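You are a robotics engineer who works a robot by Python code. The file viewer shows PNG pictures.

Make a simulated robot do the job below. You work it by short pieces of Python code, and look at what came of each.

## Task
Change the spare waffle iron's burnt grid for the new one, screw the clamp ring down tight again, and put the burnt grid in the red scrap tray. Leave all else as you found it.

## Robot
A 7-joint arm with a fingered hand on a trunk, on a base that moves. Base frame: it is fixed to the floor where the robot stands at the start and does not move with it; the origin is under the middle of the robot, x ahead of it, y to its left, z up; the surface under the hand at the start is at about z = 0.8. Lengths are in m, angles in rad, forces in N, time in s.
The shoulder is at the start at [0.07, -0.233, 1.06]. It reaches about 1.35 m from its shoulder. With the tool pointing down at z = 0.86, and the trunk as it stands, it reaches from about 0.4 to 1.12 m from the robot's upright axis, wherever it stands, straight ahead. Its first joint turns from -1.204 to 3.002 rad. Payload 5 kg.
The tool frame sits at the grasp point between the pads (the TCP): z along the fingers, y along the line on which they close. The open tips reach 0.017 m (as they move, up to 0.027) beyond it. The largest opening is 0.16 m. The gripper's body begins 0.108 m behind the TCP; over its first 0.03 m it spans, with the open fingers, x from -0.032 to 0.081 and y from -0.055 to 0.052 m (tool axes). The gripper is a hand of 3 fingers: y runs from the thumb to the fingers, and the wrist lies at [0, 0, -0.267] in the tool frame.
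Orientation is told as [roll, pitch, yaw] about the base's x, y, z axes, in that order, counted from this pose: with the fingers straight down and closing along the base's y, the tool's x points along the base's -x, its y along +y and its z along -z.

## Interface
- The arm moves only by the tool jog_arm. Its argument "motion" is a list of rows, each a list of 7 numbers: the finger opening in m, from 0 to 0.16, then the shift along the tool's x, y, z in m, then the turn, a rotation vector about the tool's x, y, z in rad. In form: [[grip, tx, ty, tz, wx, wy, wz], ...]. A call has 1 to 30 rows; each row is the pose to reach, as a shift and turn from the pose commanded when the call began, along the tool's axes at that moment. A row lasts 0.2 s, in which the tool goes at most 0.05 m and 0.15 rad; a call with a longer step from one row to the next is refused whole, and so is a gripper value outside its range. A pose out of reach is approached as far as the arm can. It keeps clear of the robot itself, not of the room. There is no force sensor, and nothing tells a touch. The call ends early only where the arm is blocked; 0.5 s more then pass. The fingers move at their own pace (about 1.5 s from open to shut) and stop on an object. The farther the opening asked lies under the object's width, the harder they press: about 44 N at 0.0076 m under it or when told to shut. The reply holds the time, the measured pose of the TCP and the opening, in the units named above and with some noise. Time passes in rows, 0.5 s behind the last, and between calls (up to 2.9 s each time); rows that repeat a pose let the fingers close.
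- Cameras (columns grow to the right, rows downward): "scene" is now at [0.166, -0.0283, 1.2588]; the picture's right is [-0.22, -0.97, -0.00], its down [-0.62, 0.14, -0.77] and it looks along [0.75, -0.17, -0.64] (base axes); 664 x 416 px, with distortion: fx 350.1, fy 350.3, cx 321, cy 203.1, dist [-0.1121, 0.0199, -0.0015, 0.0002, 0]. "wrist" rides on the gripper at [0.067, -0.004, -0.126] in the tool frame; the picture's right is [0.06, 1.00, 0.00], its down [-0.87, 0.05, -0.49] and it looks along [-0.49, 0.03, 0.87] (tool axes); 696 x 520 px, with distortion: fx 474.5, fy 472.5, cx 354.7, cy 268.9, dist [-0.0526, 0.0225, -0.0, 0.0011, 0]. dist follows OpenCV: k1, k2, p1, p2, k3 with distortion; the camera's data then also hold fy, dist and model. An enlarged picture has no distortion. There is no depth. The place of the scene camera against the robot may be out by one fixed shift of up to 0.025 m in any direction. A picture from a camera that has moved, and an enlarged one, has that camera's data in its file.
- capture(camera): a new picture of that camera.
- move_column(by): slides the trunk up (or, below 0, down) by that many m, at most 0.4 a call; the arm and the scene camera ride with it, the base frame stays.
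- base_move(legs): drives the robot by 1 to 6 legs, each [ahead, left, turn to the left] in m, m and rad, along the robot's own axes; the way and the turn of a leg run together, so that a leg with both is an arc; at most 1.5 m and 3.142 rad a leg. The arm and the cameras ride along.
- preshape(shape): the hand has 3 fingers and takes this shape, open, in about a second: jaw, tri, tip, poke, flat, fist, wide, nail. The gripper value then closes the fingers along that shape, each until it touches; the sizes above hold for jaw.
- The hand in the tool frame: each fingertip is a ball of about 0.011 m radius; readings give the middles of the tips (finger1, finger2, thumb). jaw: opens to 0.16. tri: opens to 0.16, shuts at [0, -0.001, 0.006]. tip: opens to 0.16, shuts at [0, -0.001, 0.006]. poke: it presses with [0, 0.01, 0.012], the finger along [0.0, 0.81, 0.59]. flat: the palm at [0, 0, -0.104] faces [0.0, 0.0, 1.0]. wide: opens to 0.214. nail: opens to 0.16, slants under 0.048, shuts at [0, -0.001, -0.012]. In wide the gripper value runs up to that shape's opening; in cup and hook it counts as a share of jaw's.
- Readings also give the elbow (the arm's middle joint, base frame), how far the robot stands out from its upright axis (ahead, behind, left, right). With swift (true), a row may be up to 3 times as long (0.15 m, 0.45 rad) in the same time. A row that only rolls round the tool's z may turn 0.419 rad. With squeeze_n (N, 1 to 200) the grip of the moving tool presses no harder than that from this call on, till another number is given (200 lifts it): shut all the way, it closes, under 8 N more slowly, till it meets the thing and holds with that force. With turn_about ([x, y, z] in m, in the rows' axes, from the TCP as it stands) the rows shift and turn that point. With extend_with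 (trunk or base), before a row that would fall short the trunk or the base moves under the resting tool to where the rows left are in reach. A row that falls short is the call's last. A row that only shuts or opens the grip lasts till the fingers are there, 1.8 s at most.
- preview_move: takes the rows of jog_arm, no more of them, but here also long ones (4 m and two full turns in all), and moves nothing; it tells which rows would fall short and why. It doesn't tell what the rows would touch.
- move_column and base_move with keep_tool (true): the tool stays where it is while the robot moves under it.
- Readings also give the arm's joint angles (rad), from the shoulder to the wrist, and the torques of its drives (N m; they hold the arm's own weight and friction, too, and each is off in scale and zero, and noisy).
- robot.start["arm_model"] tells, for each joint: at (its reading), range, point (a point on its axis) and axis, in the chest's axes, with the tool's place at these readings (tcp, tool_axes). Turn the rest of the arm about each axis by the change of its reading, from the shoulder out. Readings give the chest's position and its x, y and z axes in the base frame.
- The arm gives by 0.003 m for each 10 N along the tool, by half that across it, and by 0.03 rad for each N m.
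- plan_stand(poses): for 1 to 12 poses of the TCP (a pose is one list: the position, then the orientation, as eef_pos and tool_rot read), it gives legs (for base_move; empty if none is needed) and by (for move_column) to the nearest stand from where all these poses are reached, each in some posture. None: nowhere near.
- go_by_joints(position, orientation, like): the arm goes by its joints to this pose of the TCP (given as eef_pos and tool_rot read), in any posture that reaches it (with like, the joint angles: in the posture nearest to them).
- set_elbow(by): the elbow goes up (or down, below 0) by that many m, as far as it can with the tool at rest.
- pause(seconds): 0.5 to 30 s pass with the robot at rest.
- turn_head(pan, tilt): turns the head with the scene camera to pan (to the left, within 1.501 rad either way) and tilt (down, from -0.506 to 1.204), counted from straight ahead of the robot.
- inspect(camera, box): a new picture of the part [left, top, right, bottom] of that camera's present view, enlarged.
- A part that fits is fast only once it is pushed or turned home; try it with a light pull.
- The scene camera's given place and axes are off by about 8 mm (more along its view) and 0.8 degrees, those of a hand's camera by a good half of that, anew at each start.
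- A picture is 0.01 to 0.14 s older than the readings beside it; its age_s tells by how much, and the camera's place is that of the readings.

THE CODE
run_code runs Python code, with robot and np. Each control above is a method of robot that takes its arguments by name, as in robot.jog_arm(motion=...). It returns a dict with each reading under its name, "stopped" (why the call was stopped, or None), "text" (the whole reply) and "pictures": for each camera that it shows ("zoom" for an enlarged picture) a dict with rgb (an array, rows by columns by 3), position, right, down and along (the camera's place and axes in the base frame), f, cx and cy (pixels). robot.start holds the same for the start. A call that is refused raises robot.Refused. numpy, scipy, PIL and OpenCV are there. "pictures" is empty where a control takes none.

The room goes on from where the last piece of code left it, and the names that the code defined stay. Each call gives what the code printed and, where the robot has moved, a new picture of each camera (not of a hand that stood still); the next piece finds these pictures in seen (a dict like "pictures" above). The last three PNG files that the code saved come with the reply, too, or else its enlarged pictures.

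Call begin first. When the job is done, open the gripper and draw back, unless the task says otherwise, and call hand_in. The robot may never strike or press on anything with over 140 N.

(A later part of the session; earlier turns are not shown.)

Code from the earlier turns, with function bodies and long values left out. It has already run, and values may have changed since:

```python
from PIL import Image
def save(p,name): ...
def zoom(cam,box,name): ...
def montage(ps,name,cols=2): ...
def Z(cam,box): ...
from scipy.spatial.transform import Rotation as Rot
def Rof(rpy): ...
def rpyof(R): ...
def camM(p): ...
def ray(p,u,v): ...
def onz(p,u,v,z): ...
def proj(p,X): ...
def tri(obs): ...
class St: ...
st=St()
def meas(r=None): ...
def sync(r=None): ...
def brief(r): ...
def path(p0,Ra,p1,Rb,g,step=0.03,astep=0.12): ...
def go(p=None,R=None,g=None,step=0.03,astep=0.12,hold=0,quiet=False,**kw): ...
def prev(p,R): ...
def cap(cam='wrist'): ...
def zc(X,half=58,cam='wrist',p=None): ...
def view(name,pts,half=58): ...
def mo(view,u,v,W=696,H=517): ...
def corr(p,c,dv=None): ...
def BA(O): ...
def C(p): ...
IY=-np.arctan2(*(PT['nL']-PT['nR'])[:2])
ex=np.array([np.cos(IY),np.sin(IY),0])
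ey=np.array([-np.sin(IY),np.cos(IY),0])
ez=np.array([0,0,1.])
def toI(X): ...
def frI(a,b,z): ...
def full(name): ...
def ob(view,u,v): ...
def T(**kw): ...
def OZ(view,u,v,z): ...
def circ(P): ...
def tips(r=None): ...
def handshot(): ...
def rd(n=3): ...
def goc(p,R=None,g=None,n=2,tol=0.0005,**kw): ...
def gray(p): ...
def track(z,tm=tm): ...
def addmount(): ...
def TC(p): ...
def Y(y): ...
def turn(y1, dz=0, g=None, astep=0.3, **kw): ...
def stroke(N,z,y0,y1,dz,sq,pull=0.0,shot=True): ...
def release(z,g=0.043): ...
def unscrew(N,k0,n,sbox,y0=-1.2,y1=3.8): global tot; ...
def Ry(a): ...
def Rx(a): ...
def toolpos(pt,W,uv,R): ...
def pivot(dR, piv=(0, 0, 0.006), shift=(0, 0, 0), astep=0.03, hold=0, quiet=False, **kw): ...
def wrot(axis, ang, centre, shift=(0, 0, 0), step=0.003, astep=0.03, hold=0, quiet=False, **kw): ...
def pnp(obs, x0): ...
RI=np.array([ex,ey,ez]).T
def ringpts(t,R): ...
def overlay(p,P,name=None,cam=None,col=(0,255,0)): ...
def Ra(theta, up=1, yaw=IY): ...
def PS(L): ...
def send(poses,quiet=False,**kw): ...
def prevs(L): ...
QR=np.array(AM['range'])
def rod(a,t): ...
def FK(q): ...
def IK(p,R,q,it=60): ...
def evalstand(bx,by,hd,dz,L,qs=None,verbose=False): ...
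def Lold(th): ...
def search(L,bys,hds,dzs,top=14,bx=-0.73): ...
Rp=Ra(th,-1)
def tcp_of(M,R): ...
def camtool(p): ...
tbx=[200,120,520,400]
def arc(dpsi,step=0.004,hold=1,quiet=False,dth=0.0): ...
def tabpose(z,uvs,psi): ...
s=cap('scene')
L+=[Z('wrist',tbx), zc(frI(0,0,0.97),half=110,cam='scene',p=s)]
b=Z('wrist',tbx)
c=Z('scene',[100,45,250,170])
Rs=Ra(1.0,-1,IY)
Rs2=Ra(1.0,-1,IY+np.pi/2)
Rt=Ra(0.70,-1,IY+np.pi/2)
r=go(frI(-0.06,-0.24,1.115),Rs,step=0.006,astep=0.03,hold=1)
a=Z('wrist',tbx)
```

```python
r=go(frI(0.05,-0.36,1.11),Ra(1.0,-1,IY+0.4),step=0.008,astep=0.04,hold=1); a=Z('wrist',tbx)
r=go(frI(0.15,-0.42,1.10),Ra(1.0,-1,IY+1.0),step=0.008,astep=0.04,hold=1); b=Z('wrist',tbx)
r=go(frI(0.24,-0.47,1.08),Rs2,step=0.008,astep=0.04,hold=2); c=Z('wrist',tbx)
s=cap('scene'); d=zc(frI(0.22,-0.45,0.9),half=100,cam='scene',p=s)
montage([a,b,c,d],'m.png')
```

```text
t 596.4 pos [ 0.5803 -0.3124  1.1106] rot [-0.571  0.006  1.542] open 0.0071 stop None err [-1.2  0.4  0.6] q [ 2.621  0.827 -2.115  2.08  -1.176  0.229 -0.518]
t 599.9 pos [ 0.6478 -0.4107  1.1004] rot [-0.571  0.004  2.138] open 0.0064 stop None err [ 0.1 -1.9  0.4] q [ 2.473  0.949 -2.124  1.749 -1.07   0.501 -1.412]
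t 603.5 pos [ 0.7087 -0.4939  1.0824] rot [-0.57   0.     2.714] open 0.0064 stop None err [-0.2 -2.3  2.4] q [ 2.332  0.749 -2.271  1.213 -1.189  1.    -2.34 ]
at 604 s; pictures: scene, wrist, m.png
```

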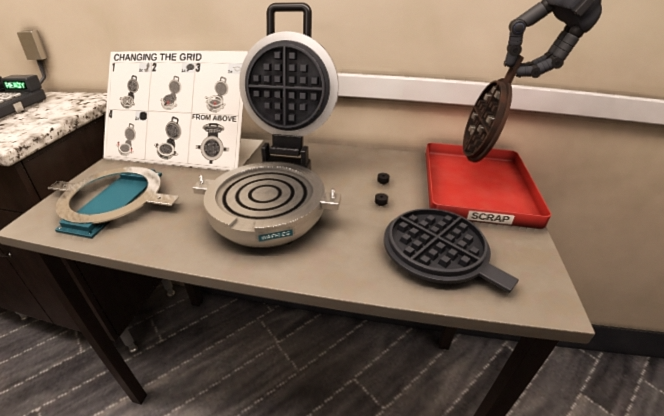

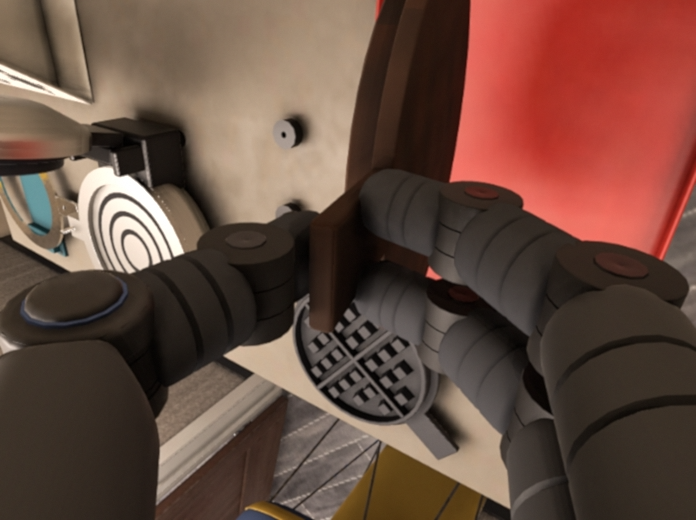

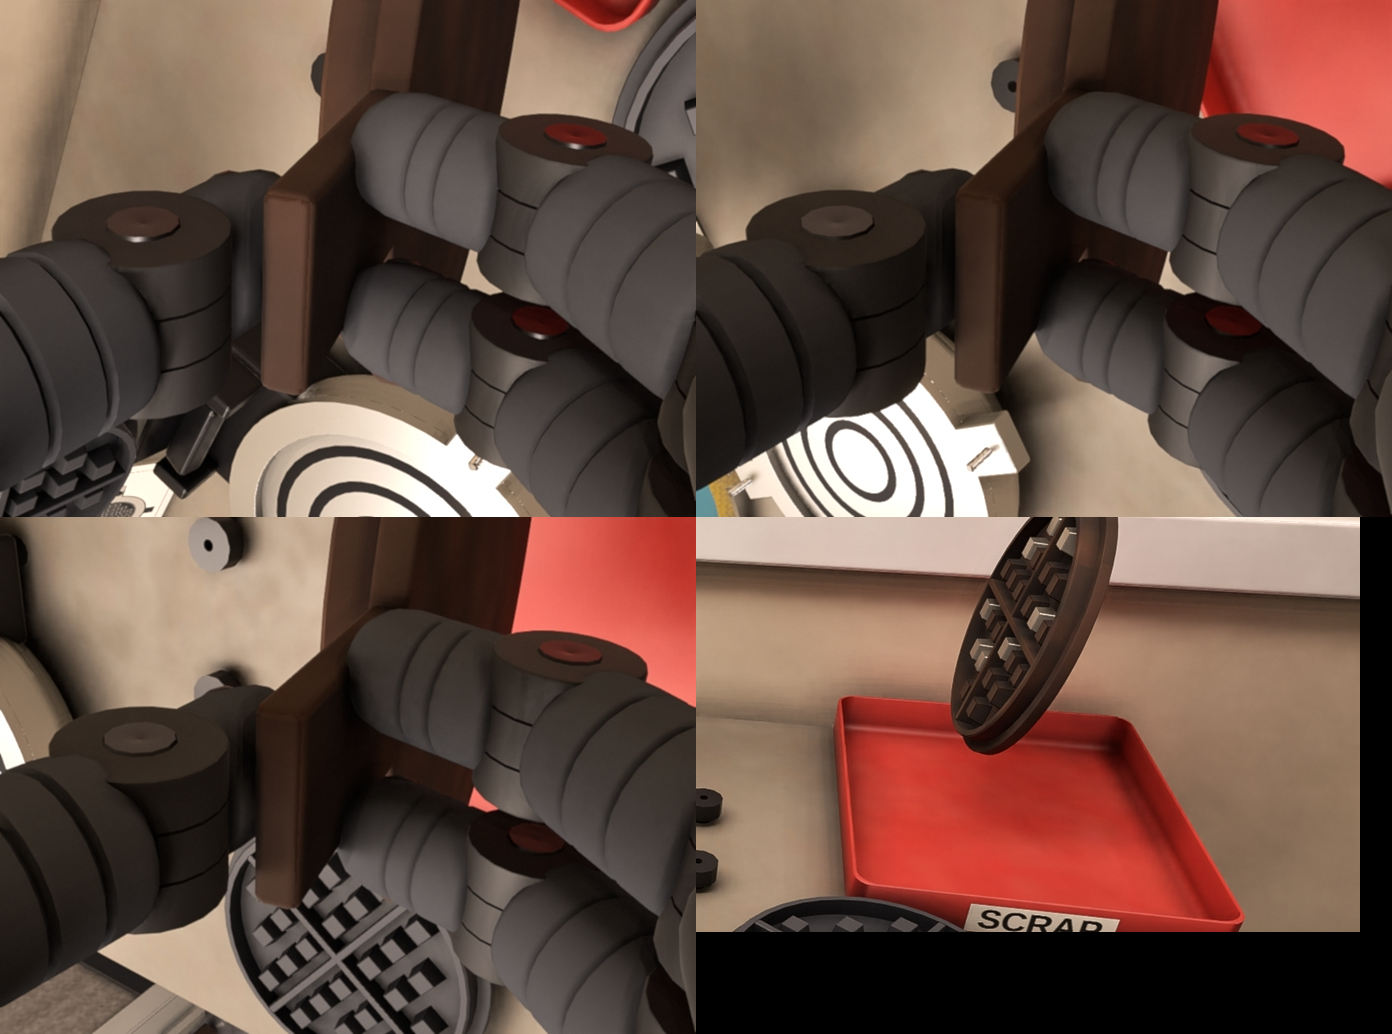

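```python
s=seen['scene']; w=seen['wrist']
print(QR)
for nm,(u,v),z in [('tray BL',(427,144),0.836),('tray BR',(516,151),0.836),('tray FR',(552,217),0.836),('table back',(400,152),0.8),('table back2',(340,147),0.8),('nut1',(383,177),0.819),('nut2',(381,198),0.819)]:
    print(nm,toI(onz(s,u,v,z)))
for nm,(u,v),z in [('tray right wall',(696,165),0.836),('tray right wall',(668,250),0.836),('tray left',(380,5),0.836),('nut1',(284,134),0.819)]:
    print(nm,toI(onz(C(w),u,v,z)))
# duct: rays
for u,v in [(400,79),(400,100),(560,100),(560,122)]:
    o,d=ray(s,u,v); oI=toI(o); dI=RI.T@d
    print([np.round(oI+dI*(x-oI[0])/dI[0],3) for x in (0.38,0.42,0.46)])
a=Z('scene',[330,60,590,222]); save(a,'m.png')
```

```text
[[-1.1519  2.9671]
 [-0.4014  2.5656]
 [-2.5656  2.5656]
 [ 0.0349  2.5133]
 [-1.4661  1.4661]
 [-2.0071  2.0071]
 [-3.002   3.002 ]]
tray BL [ 0.3979 -0.3415  0.836 ]
tray BR [ 0.4114 -0.5933  0.836 ]
tray FR [ 0.0949 -0.5947  0.836 ]
table back [ 0.4033 -0.2686  0.8   ]
table back2 [ 0.3991 -0.0894  0.8   ]
nut1 [ 0.2135 -0.2295  0.819 ]
nut2 [ 0.118  -0.2315  0.819 ]
tray right wall [ 0.2365 -0.5648  0.836 ]
tray right wall [ 0.1786 -0.5687  0.836 ]
tray left [ 0.3104 -0.3321  0.836 ]
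nut1 [ 0.1903 -0.2229  0.819 ]
[array([ 0.38 , -0.245,  1.019]), array([ 0.42 , -0.245,  1.008]), array([ 0.46 , -0.245,  0.998])]
[array([ 0.38 , -0.251,  0.963]), array([ 0.42 , -0.251,  0.95 ]), array([ 0.46 , -0.252,  0.938])]
[array([ 0.38 , -0.65 ,  1.001]), array([ 0.42 , -0.668,  0.989]), array([ 0.46 , -0.685,  0.978])]
[array([ 0.38 , -0.669,  0.944]), array([ 0.42 , -0.688,  0.93 ]), array([ 0.46 , -0.706,  0.917])]
at 604 s; pictures: m.png
```

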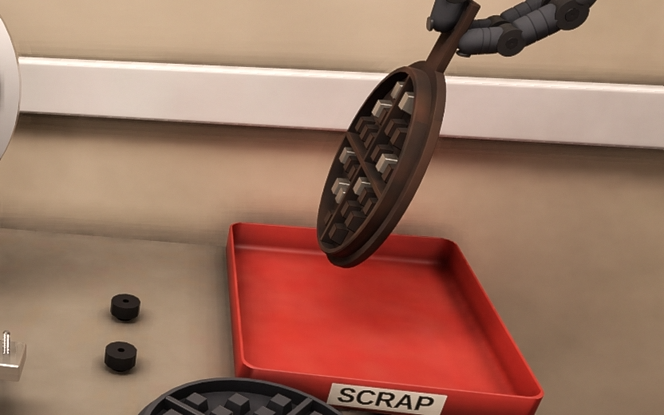

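```python
r=go(frI(0.195,-0.485,1.06),Rt,step=0.006,astep=0.03,hold=1)
r=go(frI(0.195,-0.496,1.005),Rt,step=0.005,hold=2)
a=Z('wrist',tbx); tb=[400,70,600,230]; b=Z('scene',tb)
montage([a,b],'m.png')
```

```text
t 606.0 pos [ 0.6616 -0.4891  1.0602] rot [-0.867  0.001  2.715] open 0.006 stop None err [-0.1 -2.5  0.2] q [ 2.229  1.026 -2.049  1.414 -1.016  0.977 -2.185]
t 608.9 pos [ 0.6575 -0.4978  1.0076] rot [-0.869  0.001  2.715] open 0.006 stop None err [ 0.3 -1.2  2.6] q [ 2.166  1.065 -2.047  1.443 -0.972  0.942 -2.204]
at 609 s; pictures: scene, wrist, m.png
```

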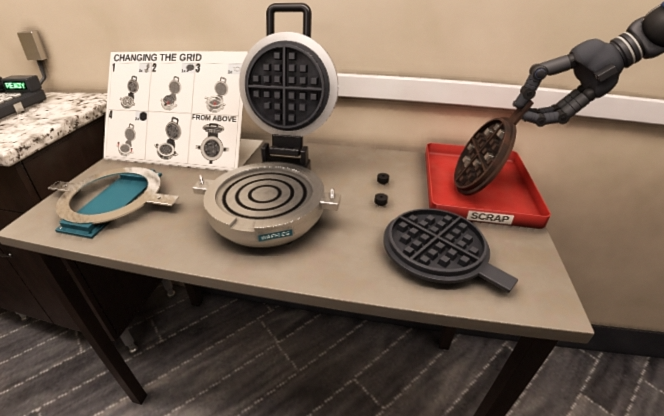

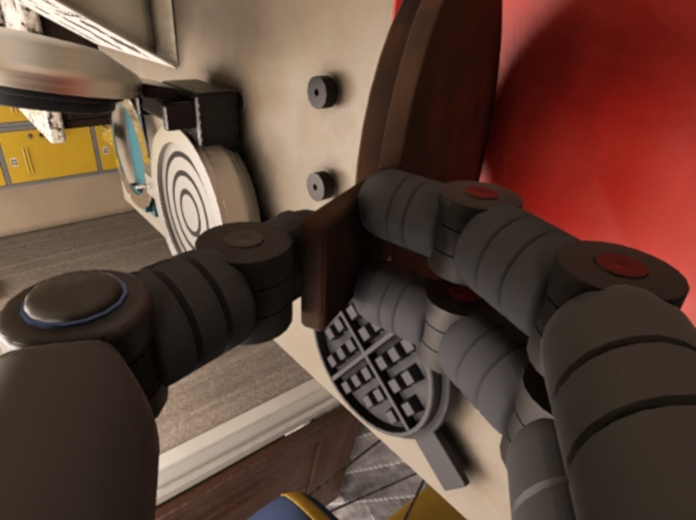

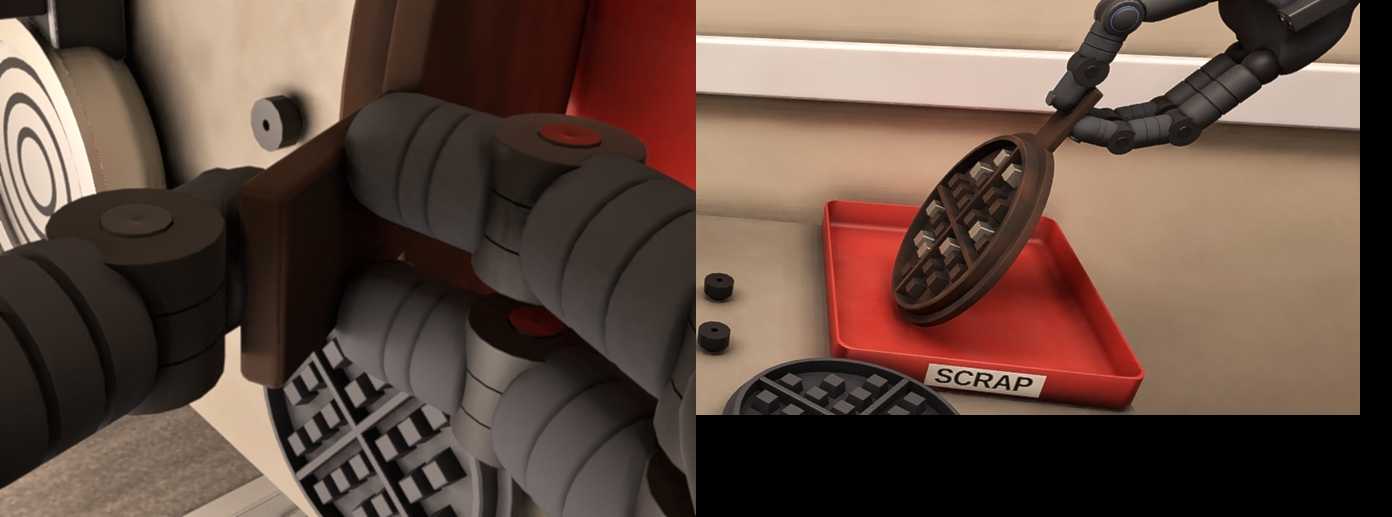

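```python
def arcg(P0,axis,dpsi,step=0.004,hold=1,quiet=False,dth=0.0,**kw):
    M0=st.p+st.R@np.array([0,0,0.005]); v=M0-P0; n=int(max(1,np.ceil(np.linalg.norm(v)*abs(dpsi)/step))); P=[]
    for k in range(1,n+1):
        Q=Rot.from_rotvec(axis*dpsi*k/n).as_matrix(); R=Rot.from_rotvec(axis*dth*k/n).as_matrix()@st.R
        P.append((tcp_of(P0+Q@v,R),R,st.g))
    return send(P+[P[-1]]*hold,quiet=quiet,**kw)
r=go(frI(0.195,-0.499,0.993),Rt,step=0.003,hold=1)
P0=frI(0.195,-0.382,0.806)
# positive psi raises the tab: axis = ez x f, f=ey -> -ex
r=arcg(P0,-ex,-0.25,step=0.004)
a=Z('wrist',tbx); b=Z('scene',tb)
r=arcg(P0,-ex,-0.25,step=0.005,squeeze_n=14)
c=Z('wrist',tbx); d=Z('scene',tb)
print(toI(st.p))
montage([a,b,c,d],'m.png')
```

```text
t 610.4 pos [ 0.6548 -0.5019  0.9955] rot [-0.876  0.     2.715] open 0.0062 stop None err [-1.1 -2.5  2.5] q [ 2.15   1.077 -2.046  1.449 -0.958  0.939 -2.21 ]
t 613.6 pos [ 0.6394 -0.5402  0.9596] rot [-0.879  0.     2.716] open 0.0071 stop None err [ 0.8 -2.7  0.3] q [ 2.136  1.108 -2.087  1.419 -0.97   0.96  -2.295]
t 616.2 pos [ 0.624  -0.5689  0.9169] rot [-0.876 -0.003  2.716] open 0.0069 stop None err [-1.2 -1.9  0.7] q [ 2.117  1.133 -2.149  1.401 -0.942  0.972 -2.356]
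[ 0.195  -0.5733  0.9162]
at 616 s; pictures: scene, wrist, m.png
```

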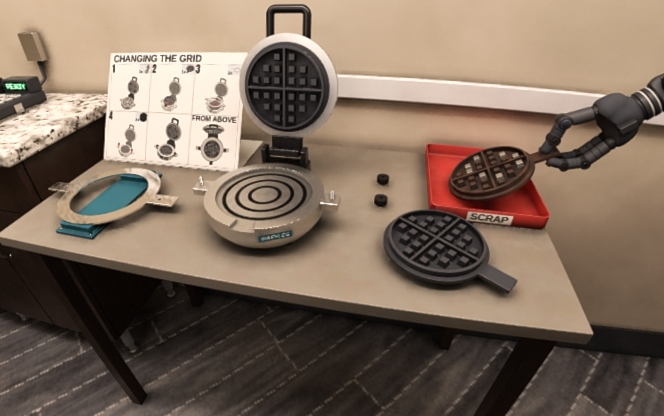

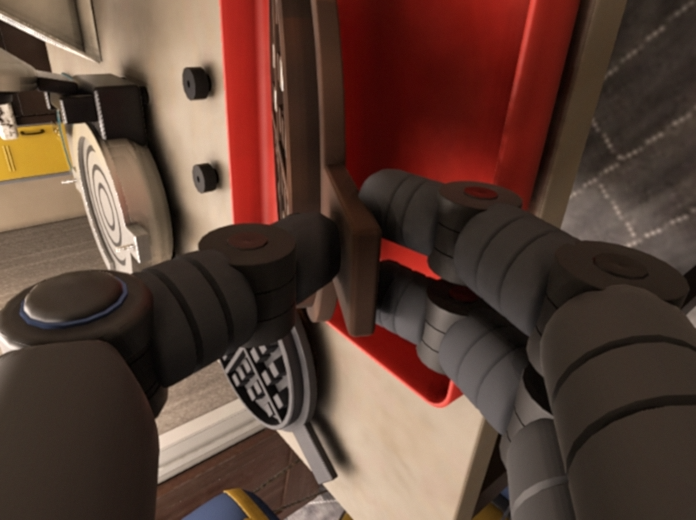

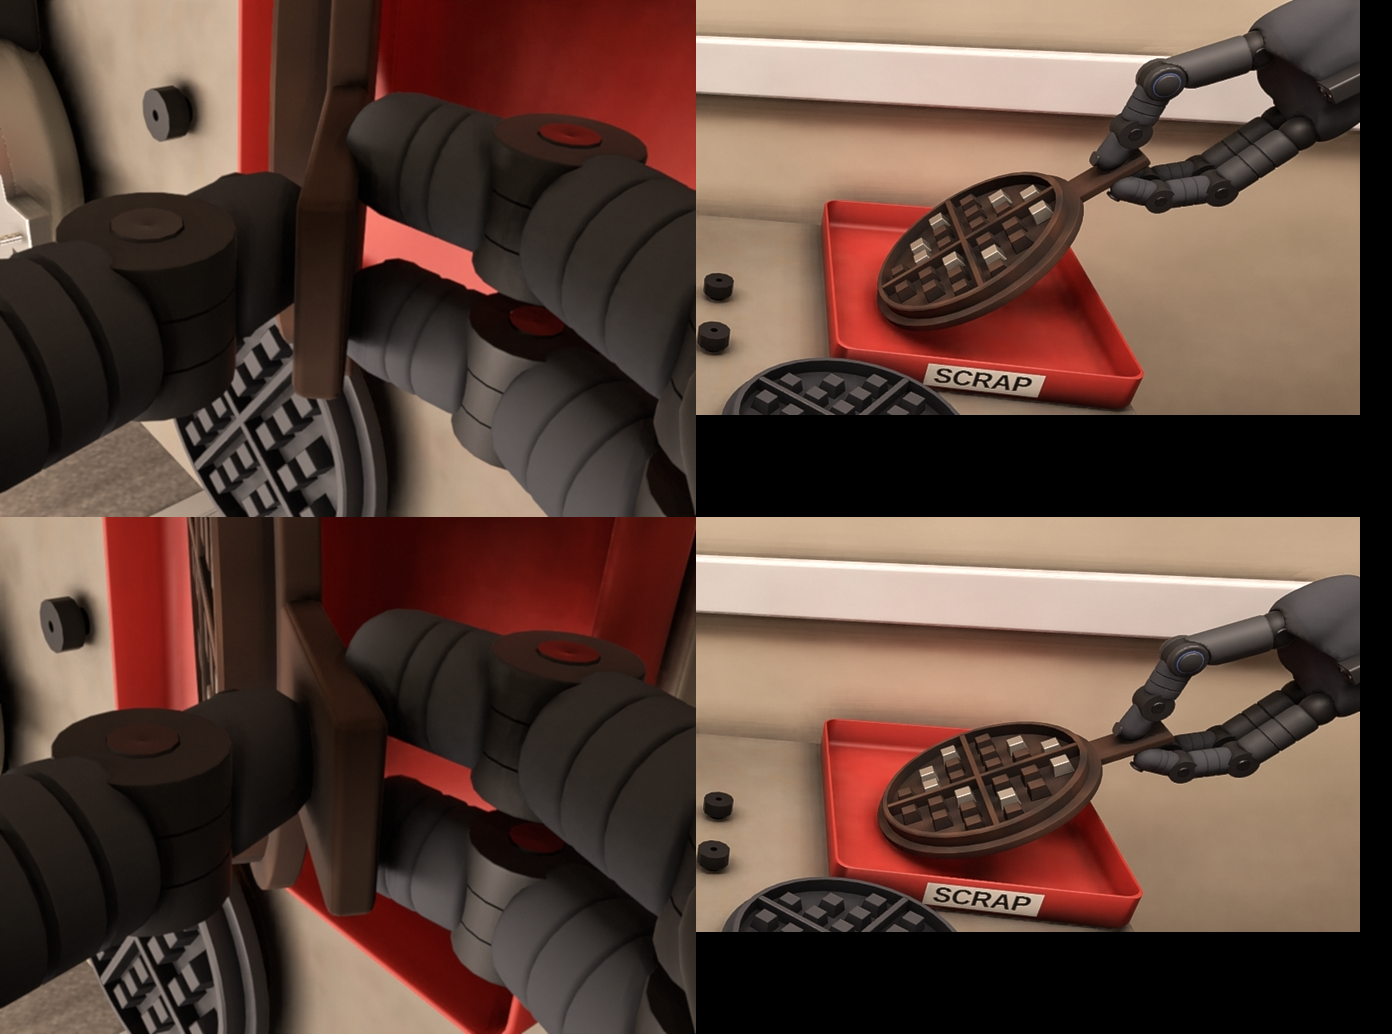

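```python
w=seen['wrist']
for (u,v) in [(577,5),(543,165),(445,404),(222,5),(233,220)]:
    print(toI(onz(C(w),u,v,0.836)))
a=Z('wrist',[440,0,680,180]); save(a,'m.png'); print(toI(tips().T.mean(1)), [toI(t) for t in tips()])
```

```text
[ 0.267 -0.584  0.836]
[ 0.2148 -0.5863  0.836 ]
[ 0.0788 -0.5672  0.836 ]
[ 0.2574 -0.3354  0.836 ]
[ 0.0979 -0.3325  0.836 ]
[-0.61   -0.3129  0.0051] [array([-0.5995, -0.2998,  0.0062]), array([-0.627 , -0.3108,  0.0062]), array([-0.6035, -0.3281,  0.003 ])]
at 616 s; pictures: m.png
```

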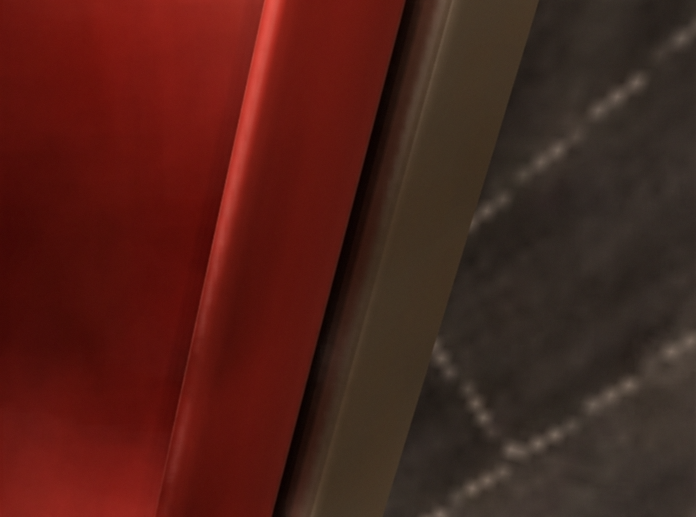

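```python
for (u,v) in [(266,2),(163,512)]: print(toI(onz(C(a),u,v,0.836)))
for (u,v) in [(405,2),(275,512),(448,2),(314,512)]: print(toI(onz(C(a),u,v,0.80)))
M0=st.p+st.R@[0,0,0.005]; v=M0-P0; Lr=np.linalg.norm(v); psi=np.arcsin(v[2]/Lr); print(Lr,psi)
r=arcg(P0,-ex,0.22-psi,step=0.005)
print(toI(st.p))
c=Z('wrist',tbx); d=Z('scene',[460,130,600,242])
montage([c,d],'m.png')
```

```text
[ 0.2681 -0.5672  0.836 ]
[ 0.2043 -0.5684  0.836 ]
[ 0.2702 -0.5661  0.8   ]
[ 0.1978 -0.5666  0.8   ]
[ 0.2703 -0.5721  0.8   ]
[ 0.1997 -0.5731  0.8   ]
0.2158319892086033 0.5188214307769782
t 619.5 pos [ 0.6134 -0.5896  0.8575] rot [-0.867  0.001  2.714] open 0.0058 stop None err [-2.2 -1.5  1.2] q [ 2.053  1.155 -2.168  1.389 -0.904  0.958 -2.409]
[ 0.195  -0.5965  0.8563]
at 619 s; pictures: scene, wrist, m.png
```

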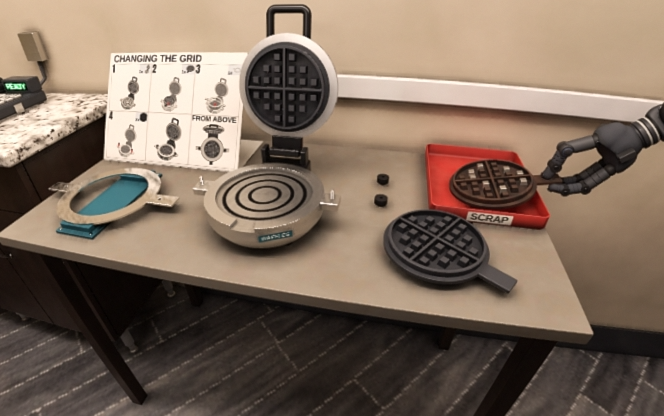

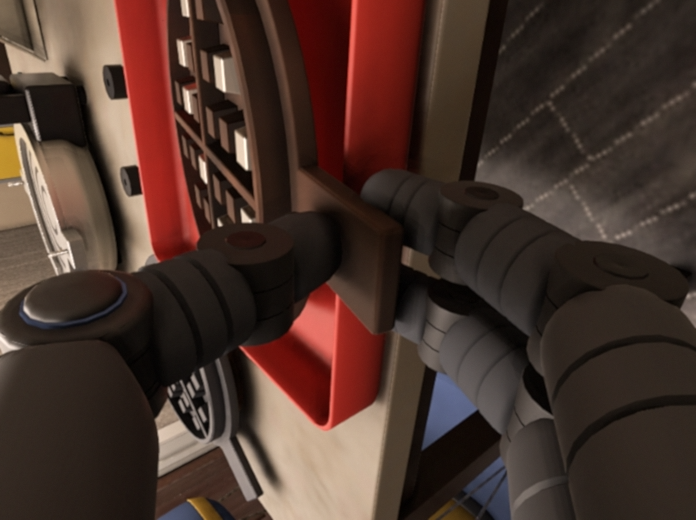

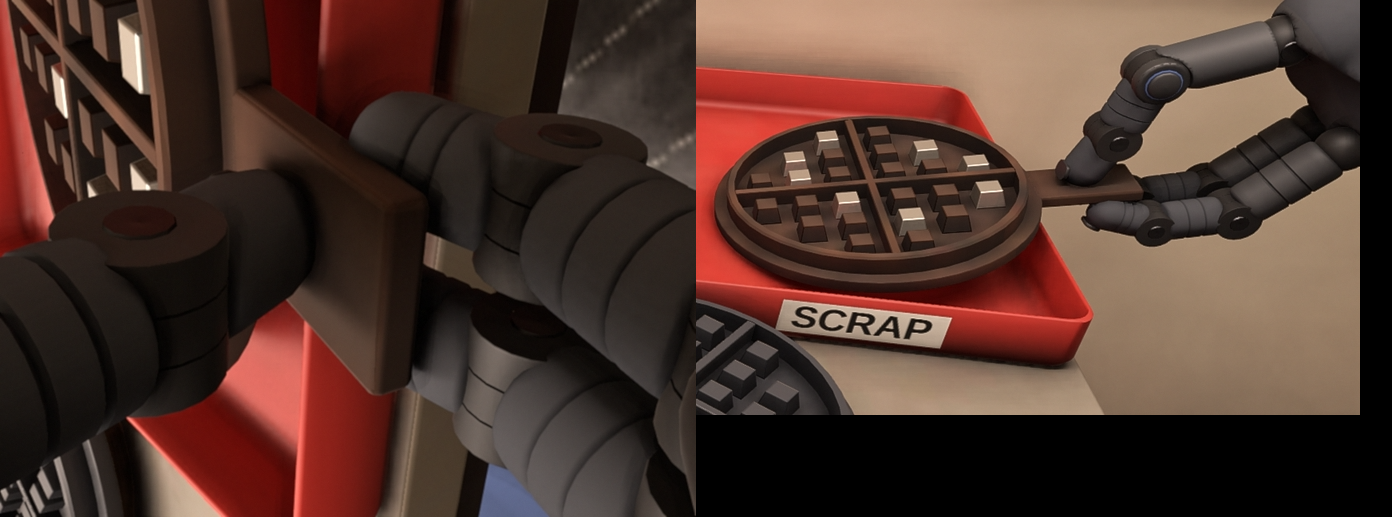

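```python
r=go(st.p+[0,0,-0.008]-0.001*ey,step=0.002,hold=1)
r=go(g=0.02,hold=1)
c=Z('wrist',tbx); d=Z('scene',[460,130,600,242])
r=go(g=0.04,hold=1)
r=go(st.p-0.06*ey+0.004*ez,step=0.008,hold=1)
e=Z('wrist',tbx); f=Z('scene',[460,130,600,242])
montage([c,d,e,f],'m.png')
```

```text
t 621.0 pos [ 0.6148 -0.5911  0.8501] rot [-0.867  0.001  2.714] open 0.0068 stop None err [-0.4 -2.1  1.8] q [ 2.039  1.154 -2.166  1.386 -0.894  0.956 -2.41 ]
t 622.3 pos [ 0.615  -0.5907  0.8499] rot [-0.867  0.001  2.714] open 0.0209 stop None err [-0.2 -1.7  1.6] q [ 2.037  1.154 -2.166  1.384 -0.894  0.958 -2.41 ]
t 623.3 pos [ 0.6149 -0.5908  0.8498] rot [-0.867  0.001  2.714] open 0.0407 stop None err [-0.3 -1.8  1.5] q [ 2.037  1.154 -2.166  1.384 -0.894  0.958 -2.41 ]
t 625.3 pos [ 0.5911 -0.646   0.8523] rot [-0.869  0.     2.714] open 0.0407 stop None err [ 0.8 -2.4 -0. ] q [ 2.086  1.15  -2.251  1.283 -0.974  1.045 -2.546]
at 625 s; pictures: scene, wrist, m.png
```

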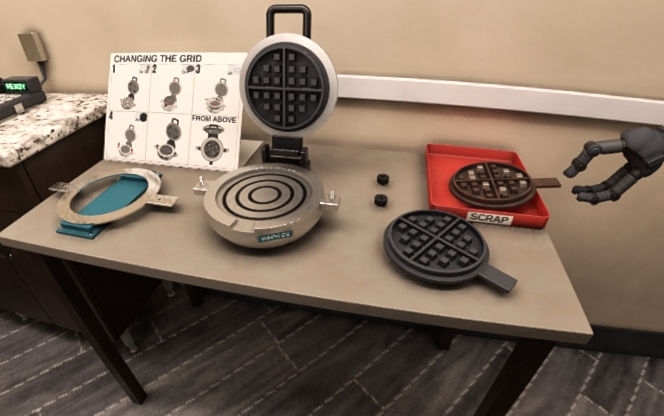

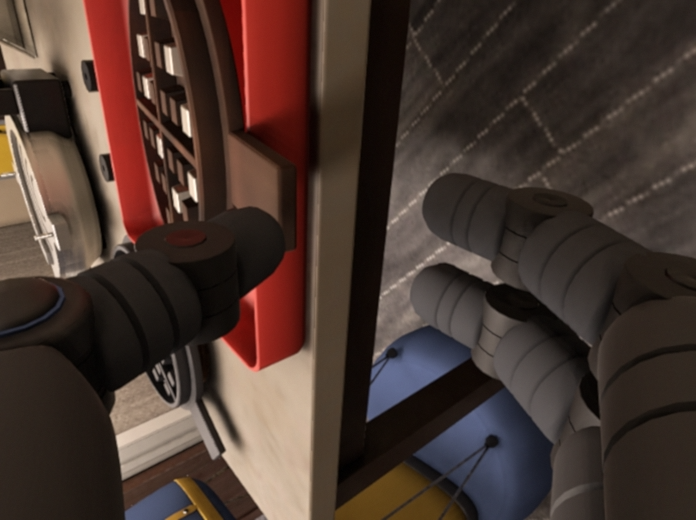

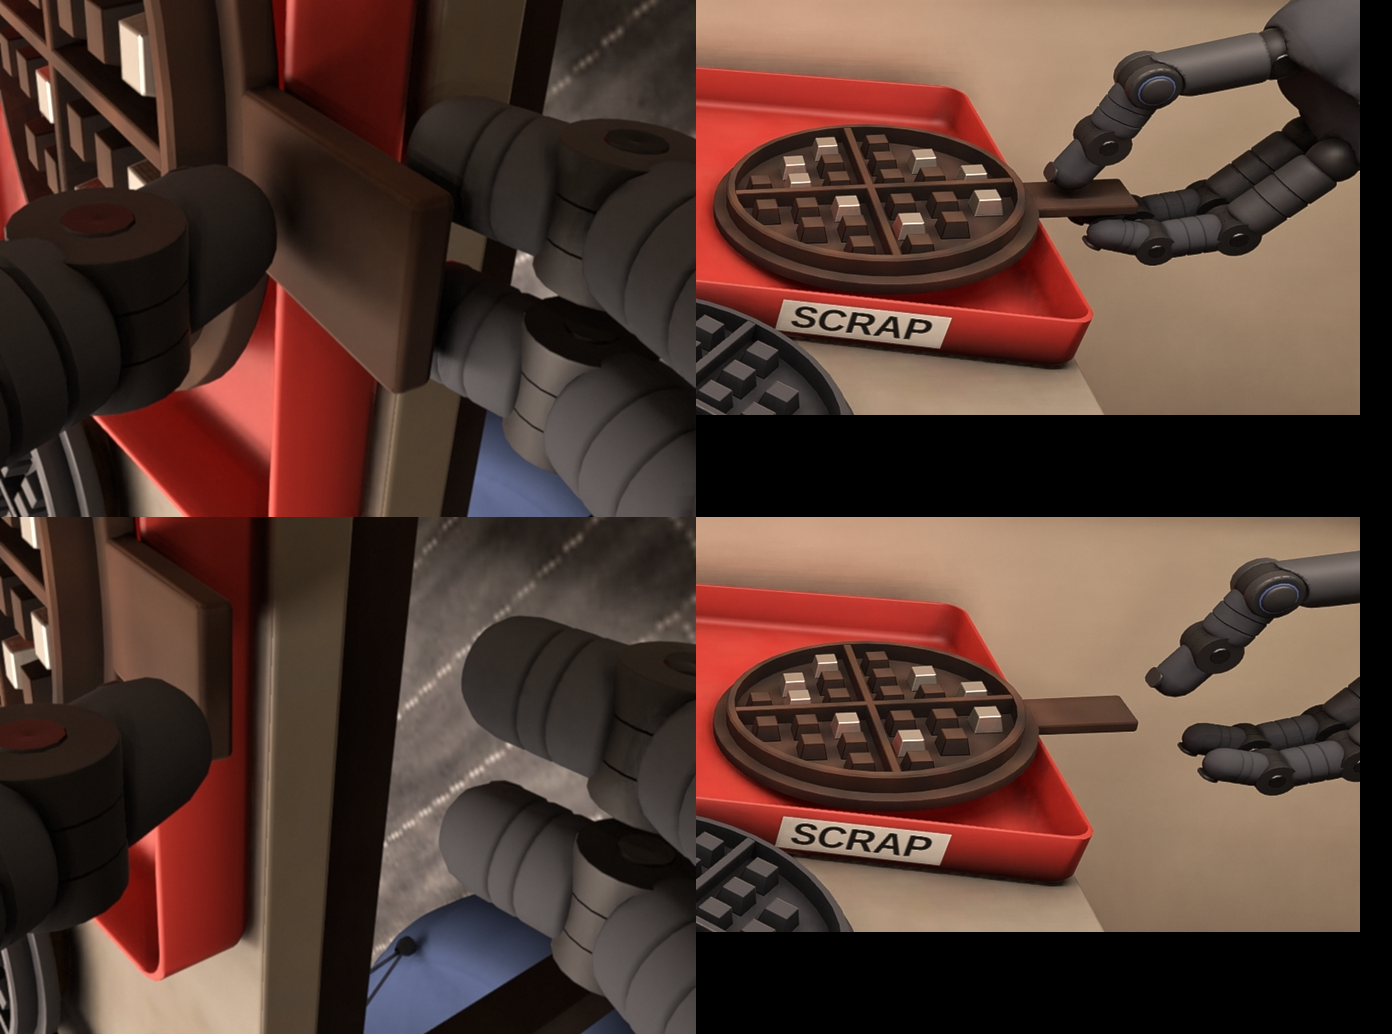

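```python
NG=frI(-0.0355,-0.336,0.82)
a=zc(NG,half=90)
Rl=Ra(0.35,-1,IY+np.pi/2)
print(prevs([(frI(0.05,-0.68,0.86),Rt),(frI(-0.07,-0.68,0.82),Rl)]))
save(a,'m.png')
```

```text
every row is in reach
fingertips at the last pose, as now bent (base frame): [[0.351, -0.566, 0.791], [0.324, -0.554, 0.791], [0.345, -0.542, 0.85]]
at 625 s; pictures: scene, wrist, m.png
```

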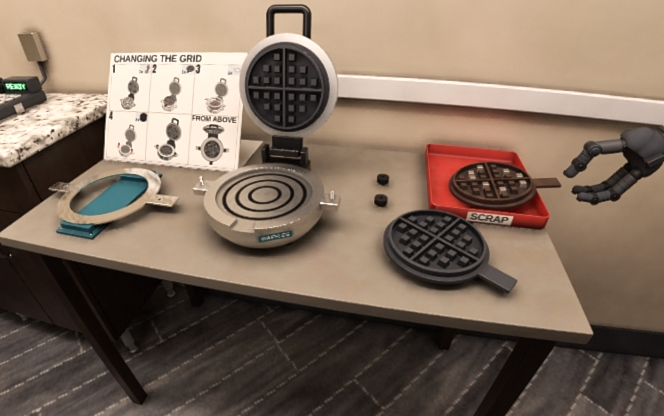

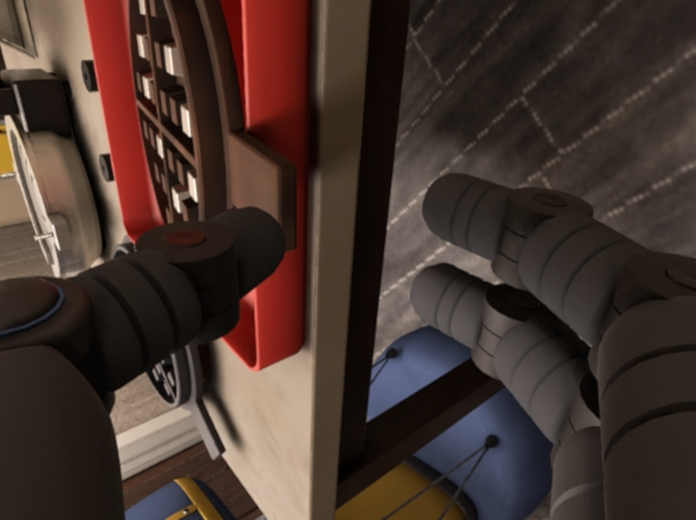

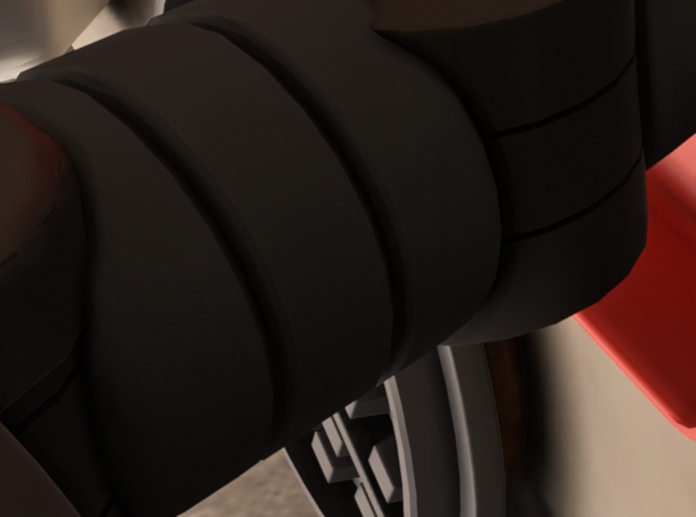

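```python
r=go(frI(0.17,-0.68,0.865),Rt,step=0.015)
r=go(frI(0.05,-0.68,0.865),Rt,step=0.025)
r=go(frI(-0.09,-0.67,0.815),Rl,g=0.07,step=0.025,astep=0.08,hold=2)
w=cap(); a=zc(NG,half=130,p=w); wl=w; al=a
save(a,'m.png'); print(toI(C(w)['position']), r['elbow'] if 'elbow' in r else r.keys())
```

```text
t 626.5 pos [ 0.5585 -0.6564  0.8668] rot [-0.867  0.001  2.714] open 0.0407 stop None err [ 0.2 -2.6  1.8] q [ 2.159  1.199 -2.285  1.321 -1.044  1.038 -2.592]
t 628.0 pos [ 0.4498 -0.6039  0.8659] rot [-0.867  0.003  2.713] open 0.0411 stop None err [0.8 0.2 0.9] q [ 2.227  1.452 -2.155  1.634 -1.196  0.852 -2.555]
t 629.6 pos [ 0.3248 -0.5388  0.817 ] rot [-1.215  0.004  2.712] open 0.0695 stop None err [-0.9 -1.7  2. ] q [ 2.121  1.791 -2.129  1.866 -0.997  0.995 -2.519]
[-0.0252 -0.7883  0.8639] [-0.2466, -0.6791, 0.9906]
at 630 s; pictures: scene, wrist, m.png
```

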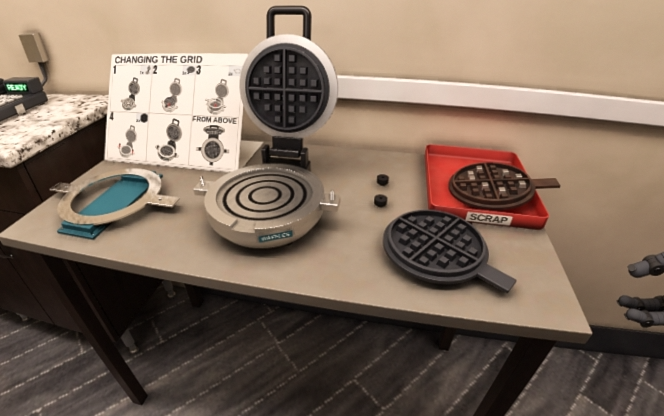

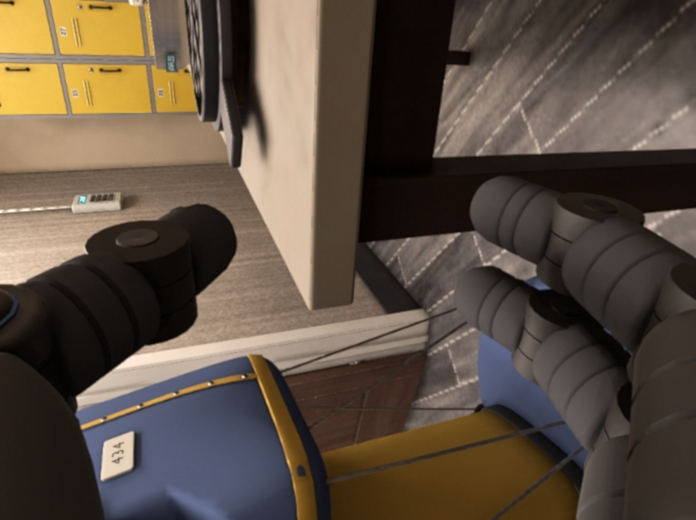

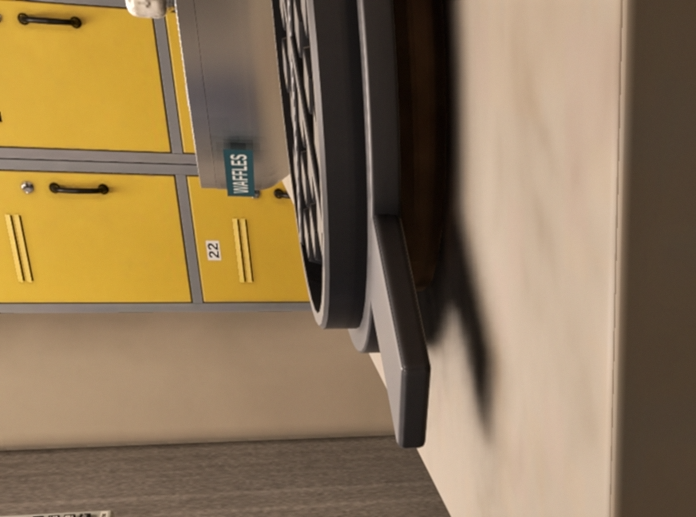

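```python
Rl2=Ra(0.15,-1,IY+np.pi/2)
print(prevs([(frI(0.03,-0.66,0.81),Rl2)]))
r=go(frI(0.03,-0.66,0.81),Rl2,g=0.12,step=0.02,astep=0.06,hold=2)
w=cap(); a=zc(NG,half=170,p=w); wl2=w; al2=a
im=Image.fromarray(np.clip((a['rgb']/255.)**0.55*255,0,255).astype(np.uint8)); im.save('m.png'); print(toI(C(w)['position']))
```

```text
every row is in reach
fingertips at the last pose, as now bent (base frame): [[0.452, -0.586, 0.766], [0.424, -0.574, 0.766], [0.443, -0.569, 0.857]]
t 631.6 pos [ 0.4385 -0.5774  0.812 ] rot [-1.417  0.001  2.713] open 0.1192 stop None err [-0.6  0.2  2. ] q [ 1.983  1.555 -2.309  1.635 -0.222  1.232 -2.101]
[ 0.0949 -0.784   0.8352]
at 632 s; pictures: scene, wrist, m.png
```

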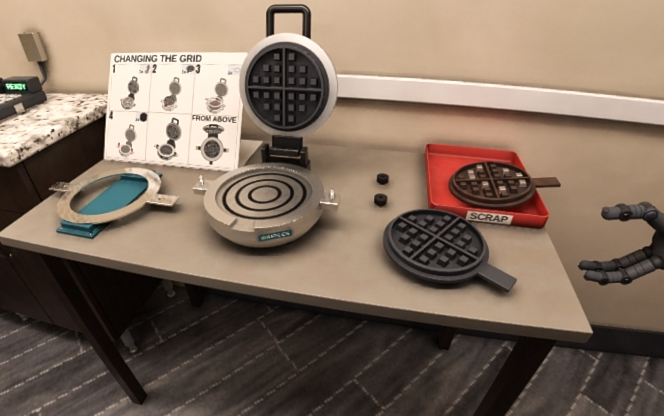

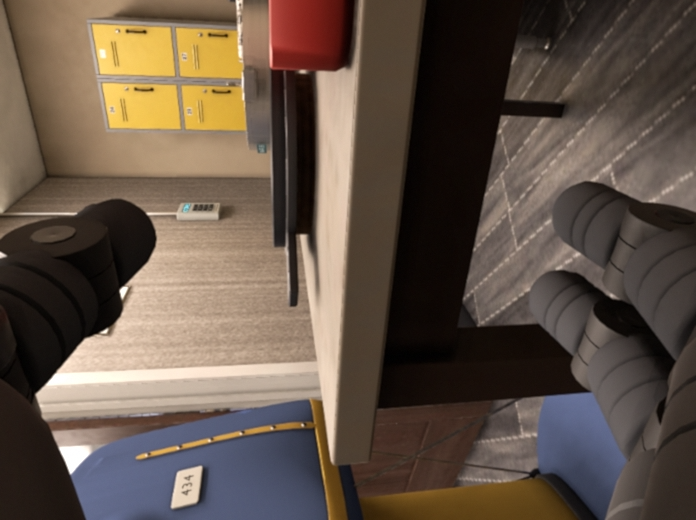

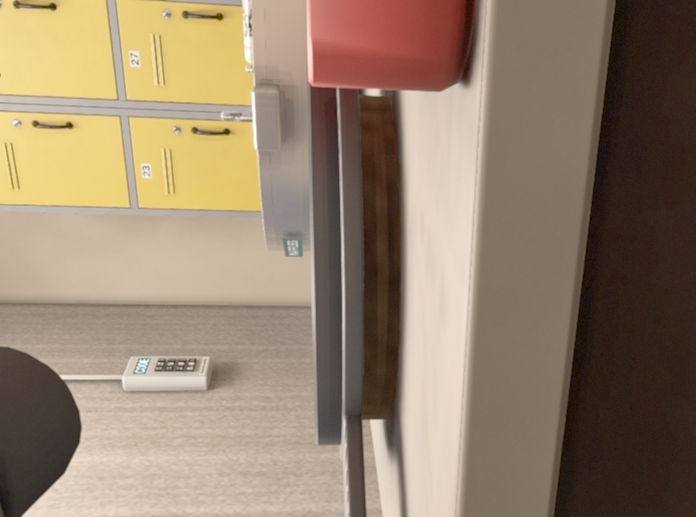

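```python
ca=C(al2)
for nm,(u,v) in [('pad edge far',(378,96)),('pad edge near',(378,418)),('rim near',(328,444))]:
    o,d=ray(ca,u,v); oI=toI(o); dI=RI.T@d; dd=dI[:2]/np.linalg.norm(dI[:2]); c=np.array([-0.0355,-0.336])-oI[:2]
    print(nm,round(dd[0]*c[1]-dd[1]*c[0],4))
# heights at nearest points
for nm,(u,v),rr in [('pad bottom',(400,260),0.075),('flange bottom',(363,260),0.0935),('flange top',(343,260),0.0935),('rim top',(315,260),0.085)]:
    o,d=ray(ca,u,v); oI=toI(o); dI=RI.T@d; D=np.linalg.norm(np.array([-0.0355,-0.336])-oI[:2])-rr
    print(nm,round(oI[2]+dI[2]/np.linalg.norm(dI[:2])*D,4))
```

```text
pad edge far 0.075
pad edge near -0.0734
rim near -0.0856
pad bottom 0.8011
flange bottom 0.8169
flange top 0.8245
rim top 0.8351
at 632 s; pictures: none, as the robot has not moved
```

```python
r=st.last
print({k:r[k] for k in r if k not in ('text','pictures')})
def poses_new(cx=-0.078,cy=-0.336,ta=np.pi,th=0.7):
    yaw=IY+ta-np.pi; R=Ra(th,-1,yaw); u=np.array([np.cos(ta),np.sin(ta)])
    c=np.array([cx,cy]); L=[]
    for rr,z in [(0.19,0.83),(0.124,0.821),(0.10,0.92),(0.04,1.0),(0.03,1.08)]:
        q=c+u*rr; L.append((frI(q[0],q[1],z),R))
    L+=[(frI(-0.09,-0.15,1.10),Rp),(frI(-0.04,0,1.09),Rp),(frI(-0.04,0,1.04),Rp),(frI(-0.10,0,0.97),Rp),(frI(-0.128,0,0.868),Rp),(frI(-0.19,0,0.868),Rp)]
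    return L
L=poses_new()
print(PS(L)['text'] if isinstance(PS(L),dict) else PS(L))
res=[]
import time; t0=time.time()
for by in (-0.275,-0.45,-0.6,-0.75):
  for hd in (0.213,0.6,1.0):
    for dz in (0,0.15,0.3):
        w_,c_,q=evalstand(-0.724,by,hd,dz,L)
        if w_>0: res.append((round(w_,2),round(c_,2),by,hd,dz))
print(sorted(res,reverse=True),time.time()-t0)
```

```text
{'stopped': None, 'time': 631.6, 'eef_pos': [0.4385, -0.5774, 0.812], 'tool_rot': [-1.417, 0.001, 2.713], 'opening': 0.1192, 'shape': 'jaw', 'fingertips': [[0.0149, 0.0712, 0.0077], [-0.0152, 0.0705, 0.0065], [0.0008, -0.0714, 0.0043]], 'joint angles': [1.983, 1.555, -2.309, 1.635, -0.222, 1.232, -2.101], 'joint torques': [21.74, -15.66, 14.4, 3.0, 1.66, 0.54, -0.04], 'elbow': [-0.1429, -0.7128, 1.0452], "joints allow a turn about the tool's z of": [5.061, -0.873], 'trunk travel left (down, up)': [-0.446, 0.494], 'robot x, y, heading': [-0.0879, 0.0847, -0.214], 'stands out': [0.711, 0.28, 0.28, 0.866], 'chest position': [-0.0866, 0.0812, 1.053], 'chest axes': [[0.9776, -0.2105, -0.0022], [0.2105, 0.9776, 0.0066], [0.0007, -0.0069, 1.0]], 'head pan, tilt': [0.0, 0.6]}
legs: [[0.0, -0.075, 0.0]]
by: 0.4
[(np.float64(0.01), np.float64(0.32), -0.6, 0.6, 0)] 1.4774348735809326
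at 632 s; pictures: scene, wrist
```

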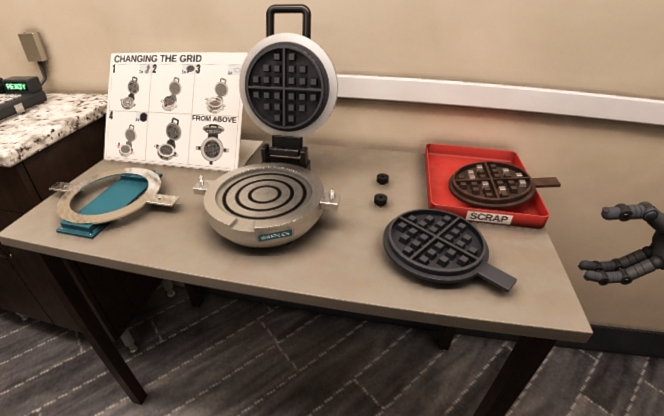

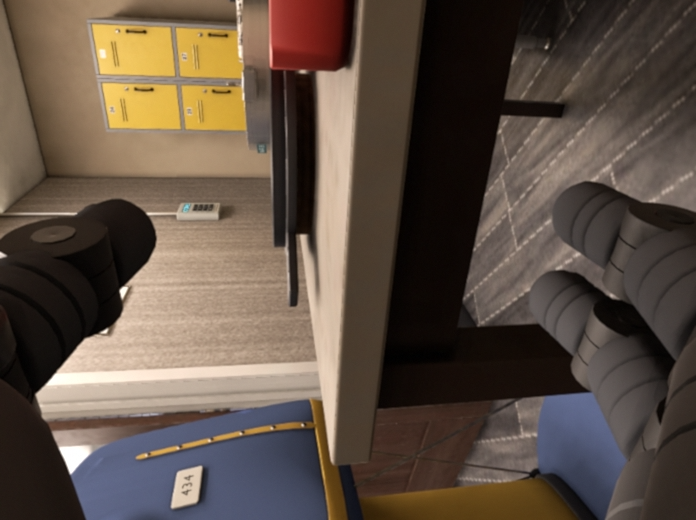

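```python
ta=np.radians(234.8); c0=np.array([-0.0355,-0.336]); u=np.array([np.cos(ta),np.sin(ta)]); g0=c0+0.128*u
y0=IY+ta-np.pi
Rm=Ra(1.2,-1,IY+np.pi/2)
print(prevs([(frI(0.0,-0.66,0.93),Rt),(frI(-0.04,-0.58,0.96),Y(IY+np.pi)),(frI(-0.08,-0.50,0.96),Y(IY+2.0)),(frI(g0[0],g0[1],0.92),Y(y0)),(frI(g0[0],g0[1],0.8245),Y(y0)),(frI(-0.05,-0.608,0.8245),Y(IY+np.pi/2)),(frI(-0.05,-0.608,0.80),Y(IY+np.pi/2))]))
go(frI(0.0,-0.66,0.93),Rt,g=0.07,step=0.025,astep=0.1)
go(frI(-0.04,-0.58,0.96),Y(IY+np.pi),step=0.025,astep=0.1)
go(frI(-0.08,-0.50,0.96),Y(IY+2.0),step=0.025,astep=0.12)
r=go(frI(g0[0],g0[1],0.90),Y(y0),step=0.025,astep=0.12,hold=2)
wn1=cap(); an1=zc(frI(g0[0],g0[1],0.8245),half=110,p=wn1); save(an1,'m.png')
```

```text
every row is in reach
fingertips at the last pose, as now bent (base frame): [[0.316, -0.483, 0.794], [0.33, -0.456, 0.795], [0.453, -0.528, 0.796]]
t 633.2 pos [ 0.4111 -0.5669  0.9308] rot [-0.869  0.004  2.712] open 0.0683 stop None err [-0.7 -1.7  0.8] q [ 2.238  1.525 -1.967  1.763 -1.328  0.826 -2.468]
t 635.6 pos [ 0.4078 -0.477   0.9603] rot [0.003 0.006 2.711] open 0.0697 stop None err [-0.7 -1.2  0.3] q [ 2.67   0.998 -2.416  2.058 -1.47   0.515 -2.079]
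t 638.0 pos [ 0.404  -0.3877  0.9599] rot [0.003 0.008 1.572] open 0.0697 stop None err [-1.2 -1.2 -0.1] q [ 2.608  0.927 -2.29   2.173 -1.415  0.55  -0.717]
t 640.4 pos [ 0.4028 -0.3237  0.9011] rot [-0.005  0.001  0.531] open 0.0697 stop None err [-0.3 -3.4  1.1] q [ 2.475  0.881 -2.217  2.281 -1.306  0.463  0.536]
at 640 s; pictures: scene, wrist, m.png
```

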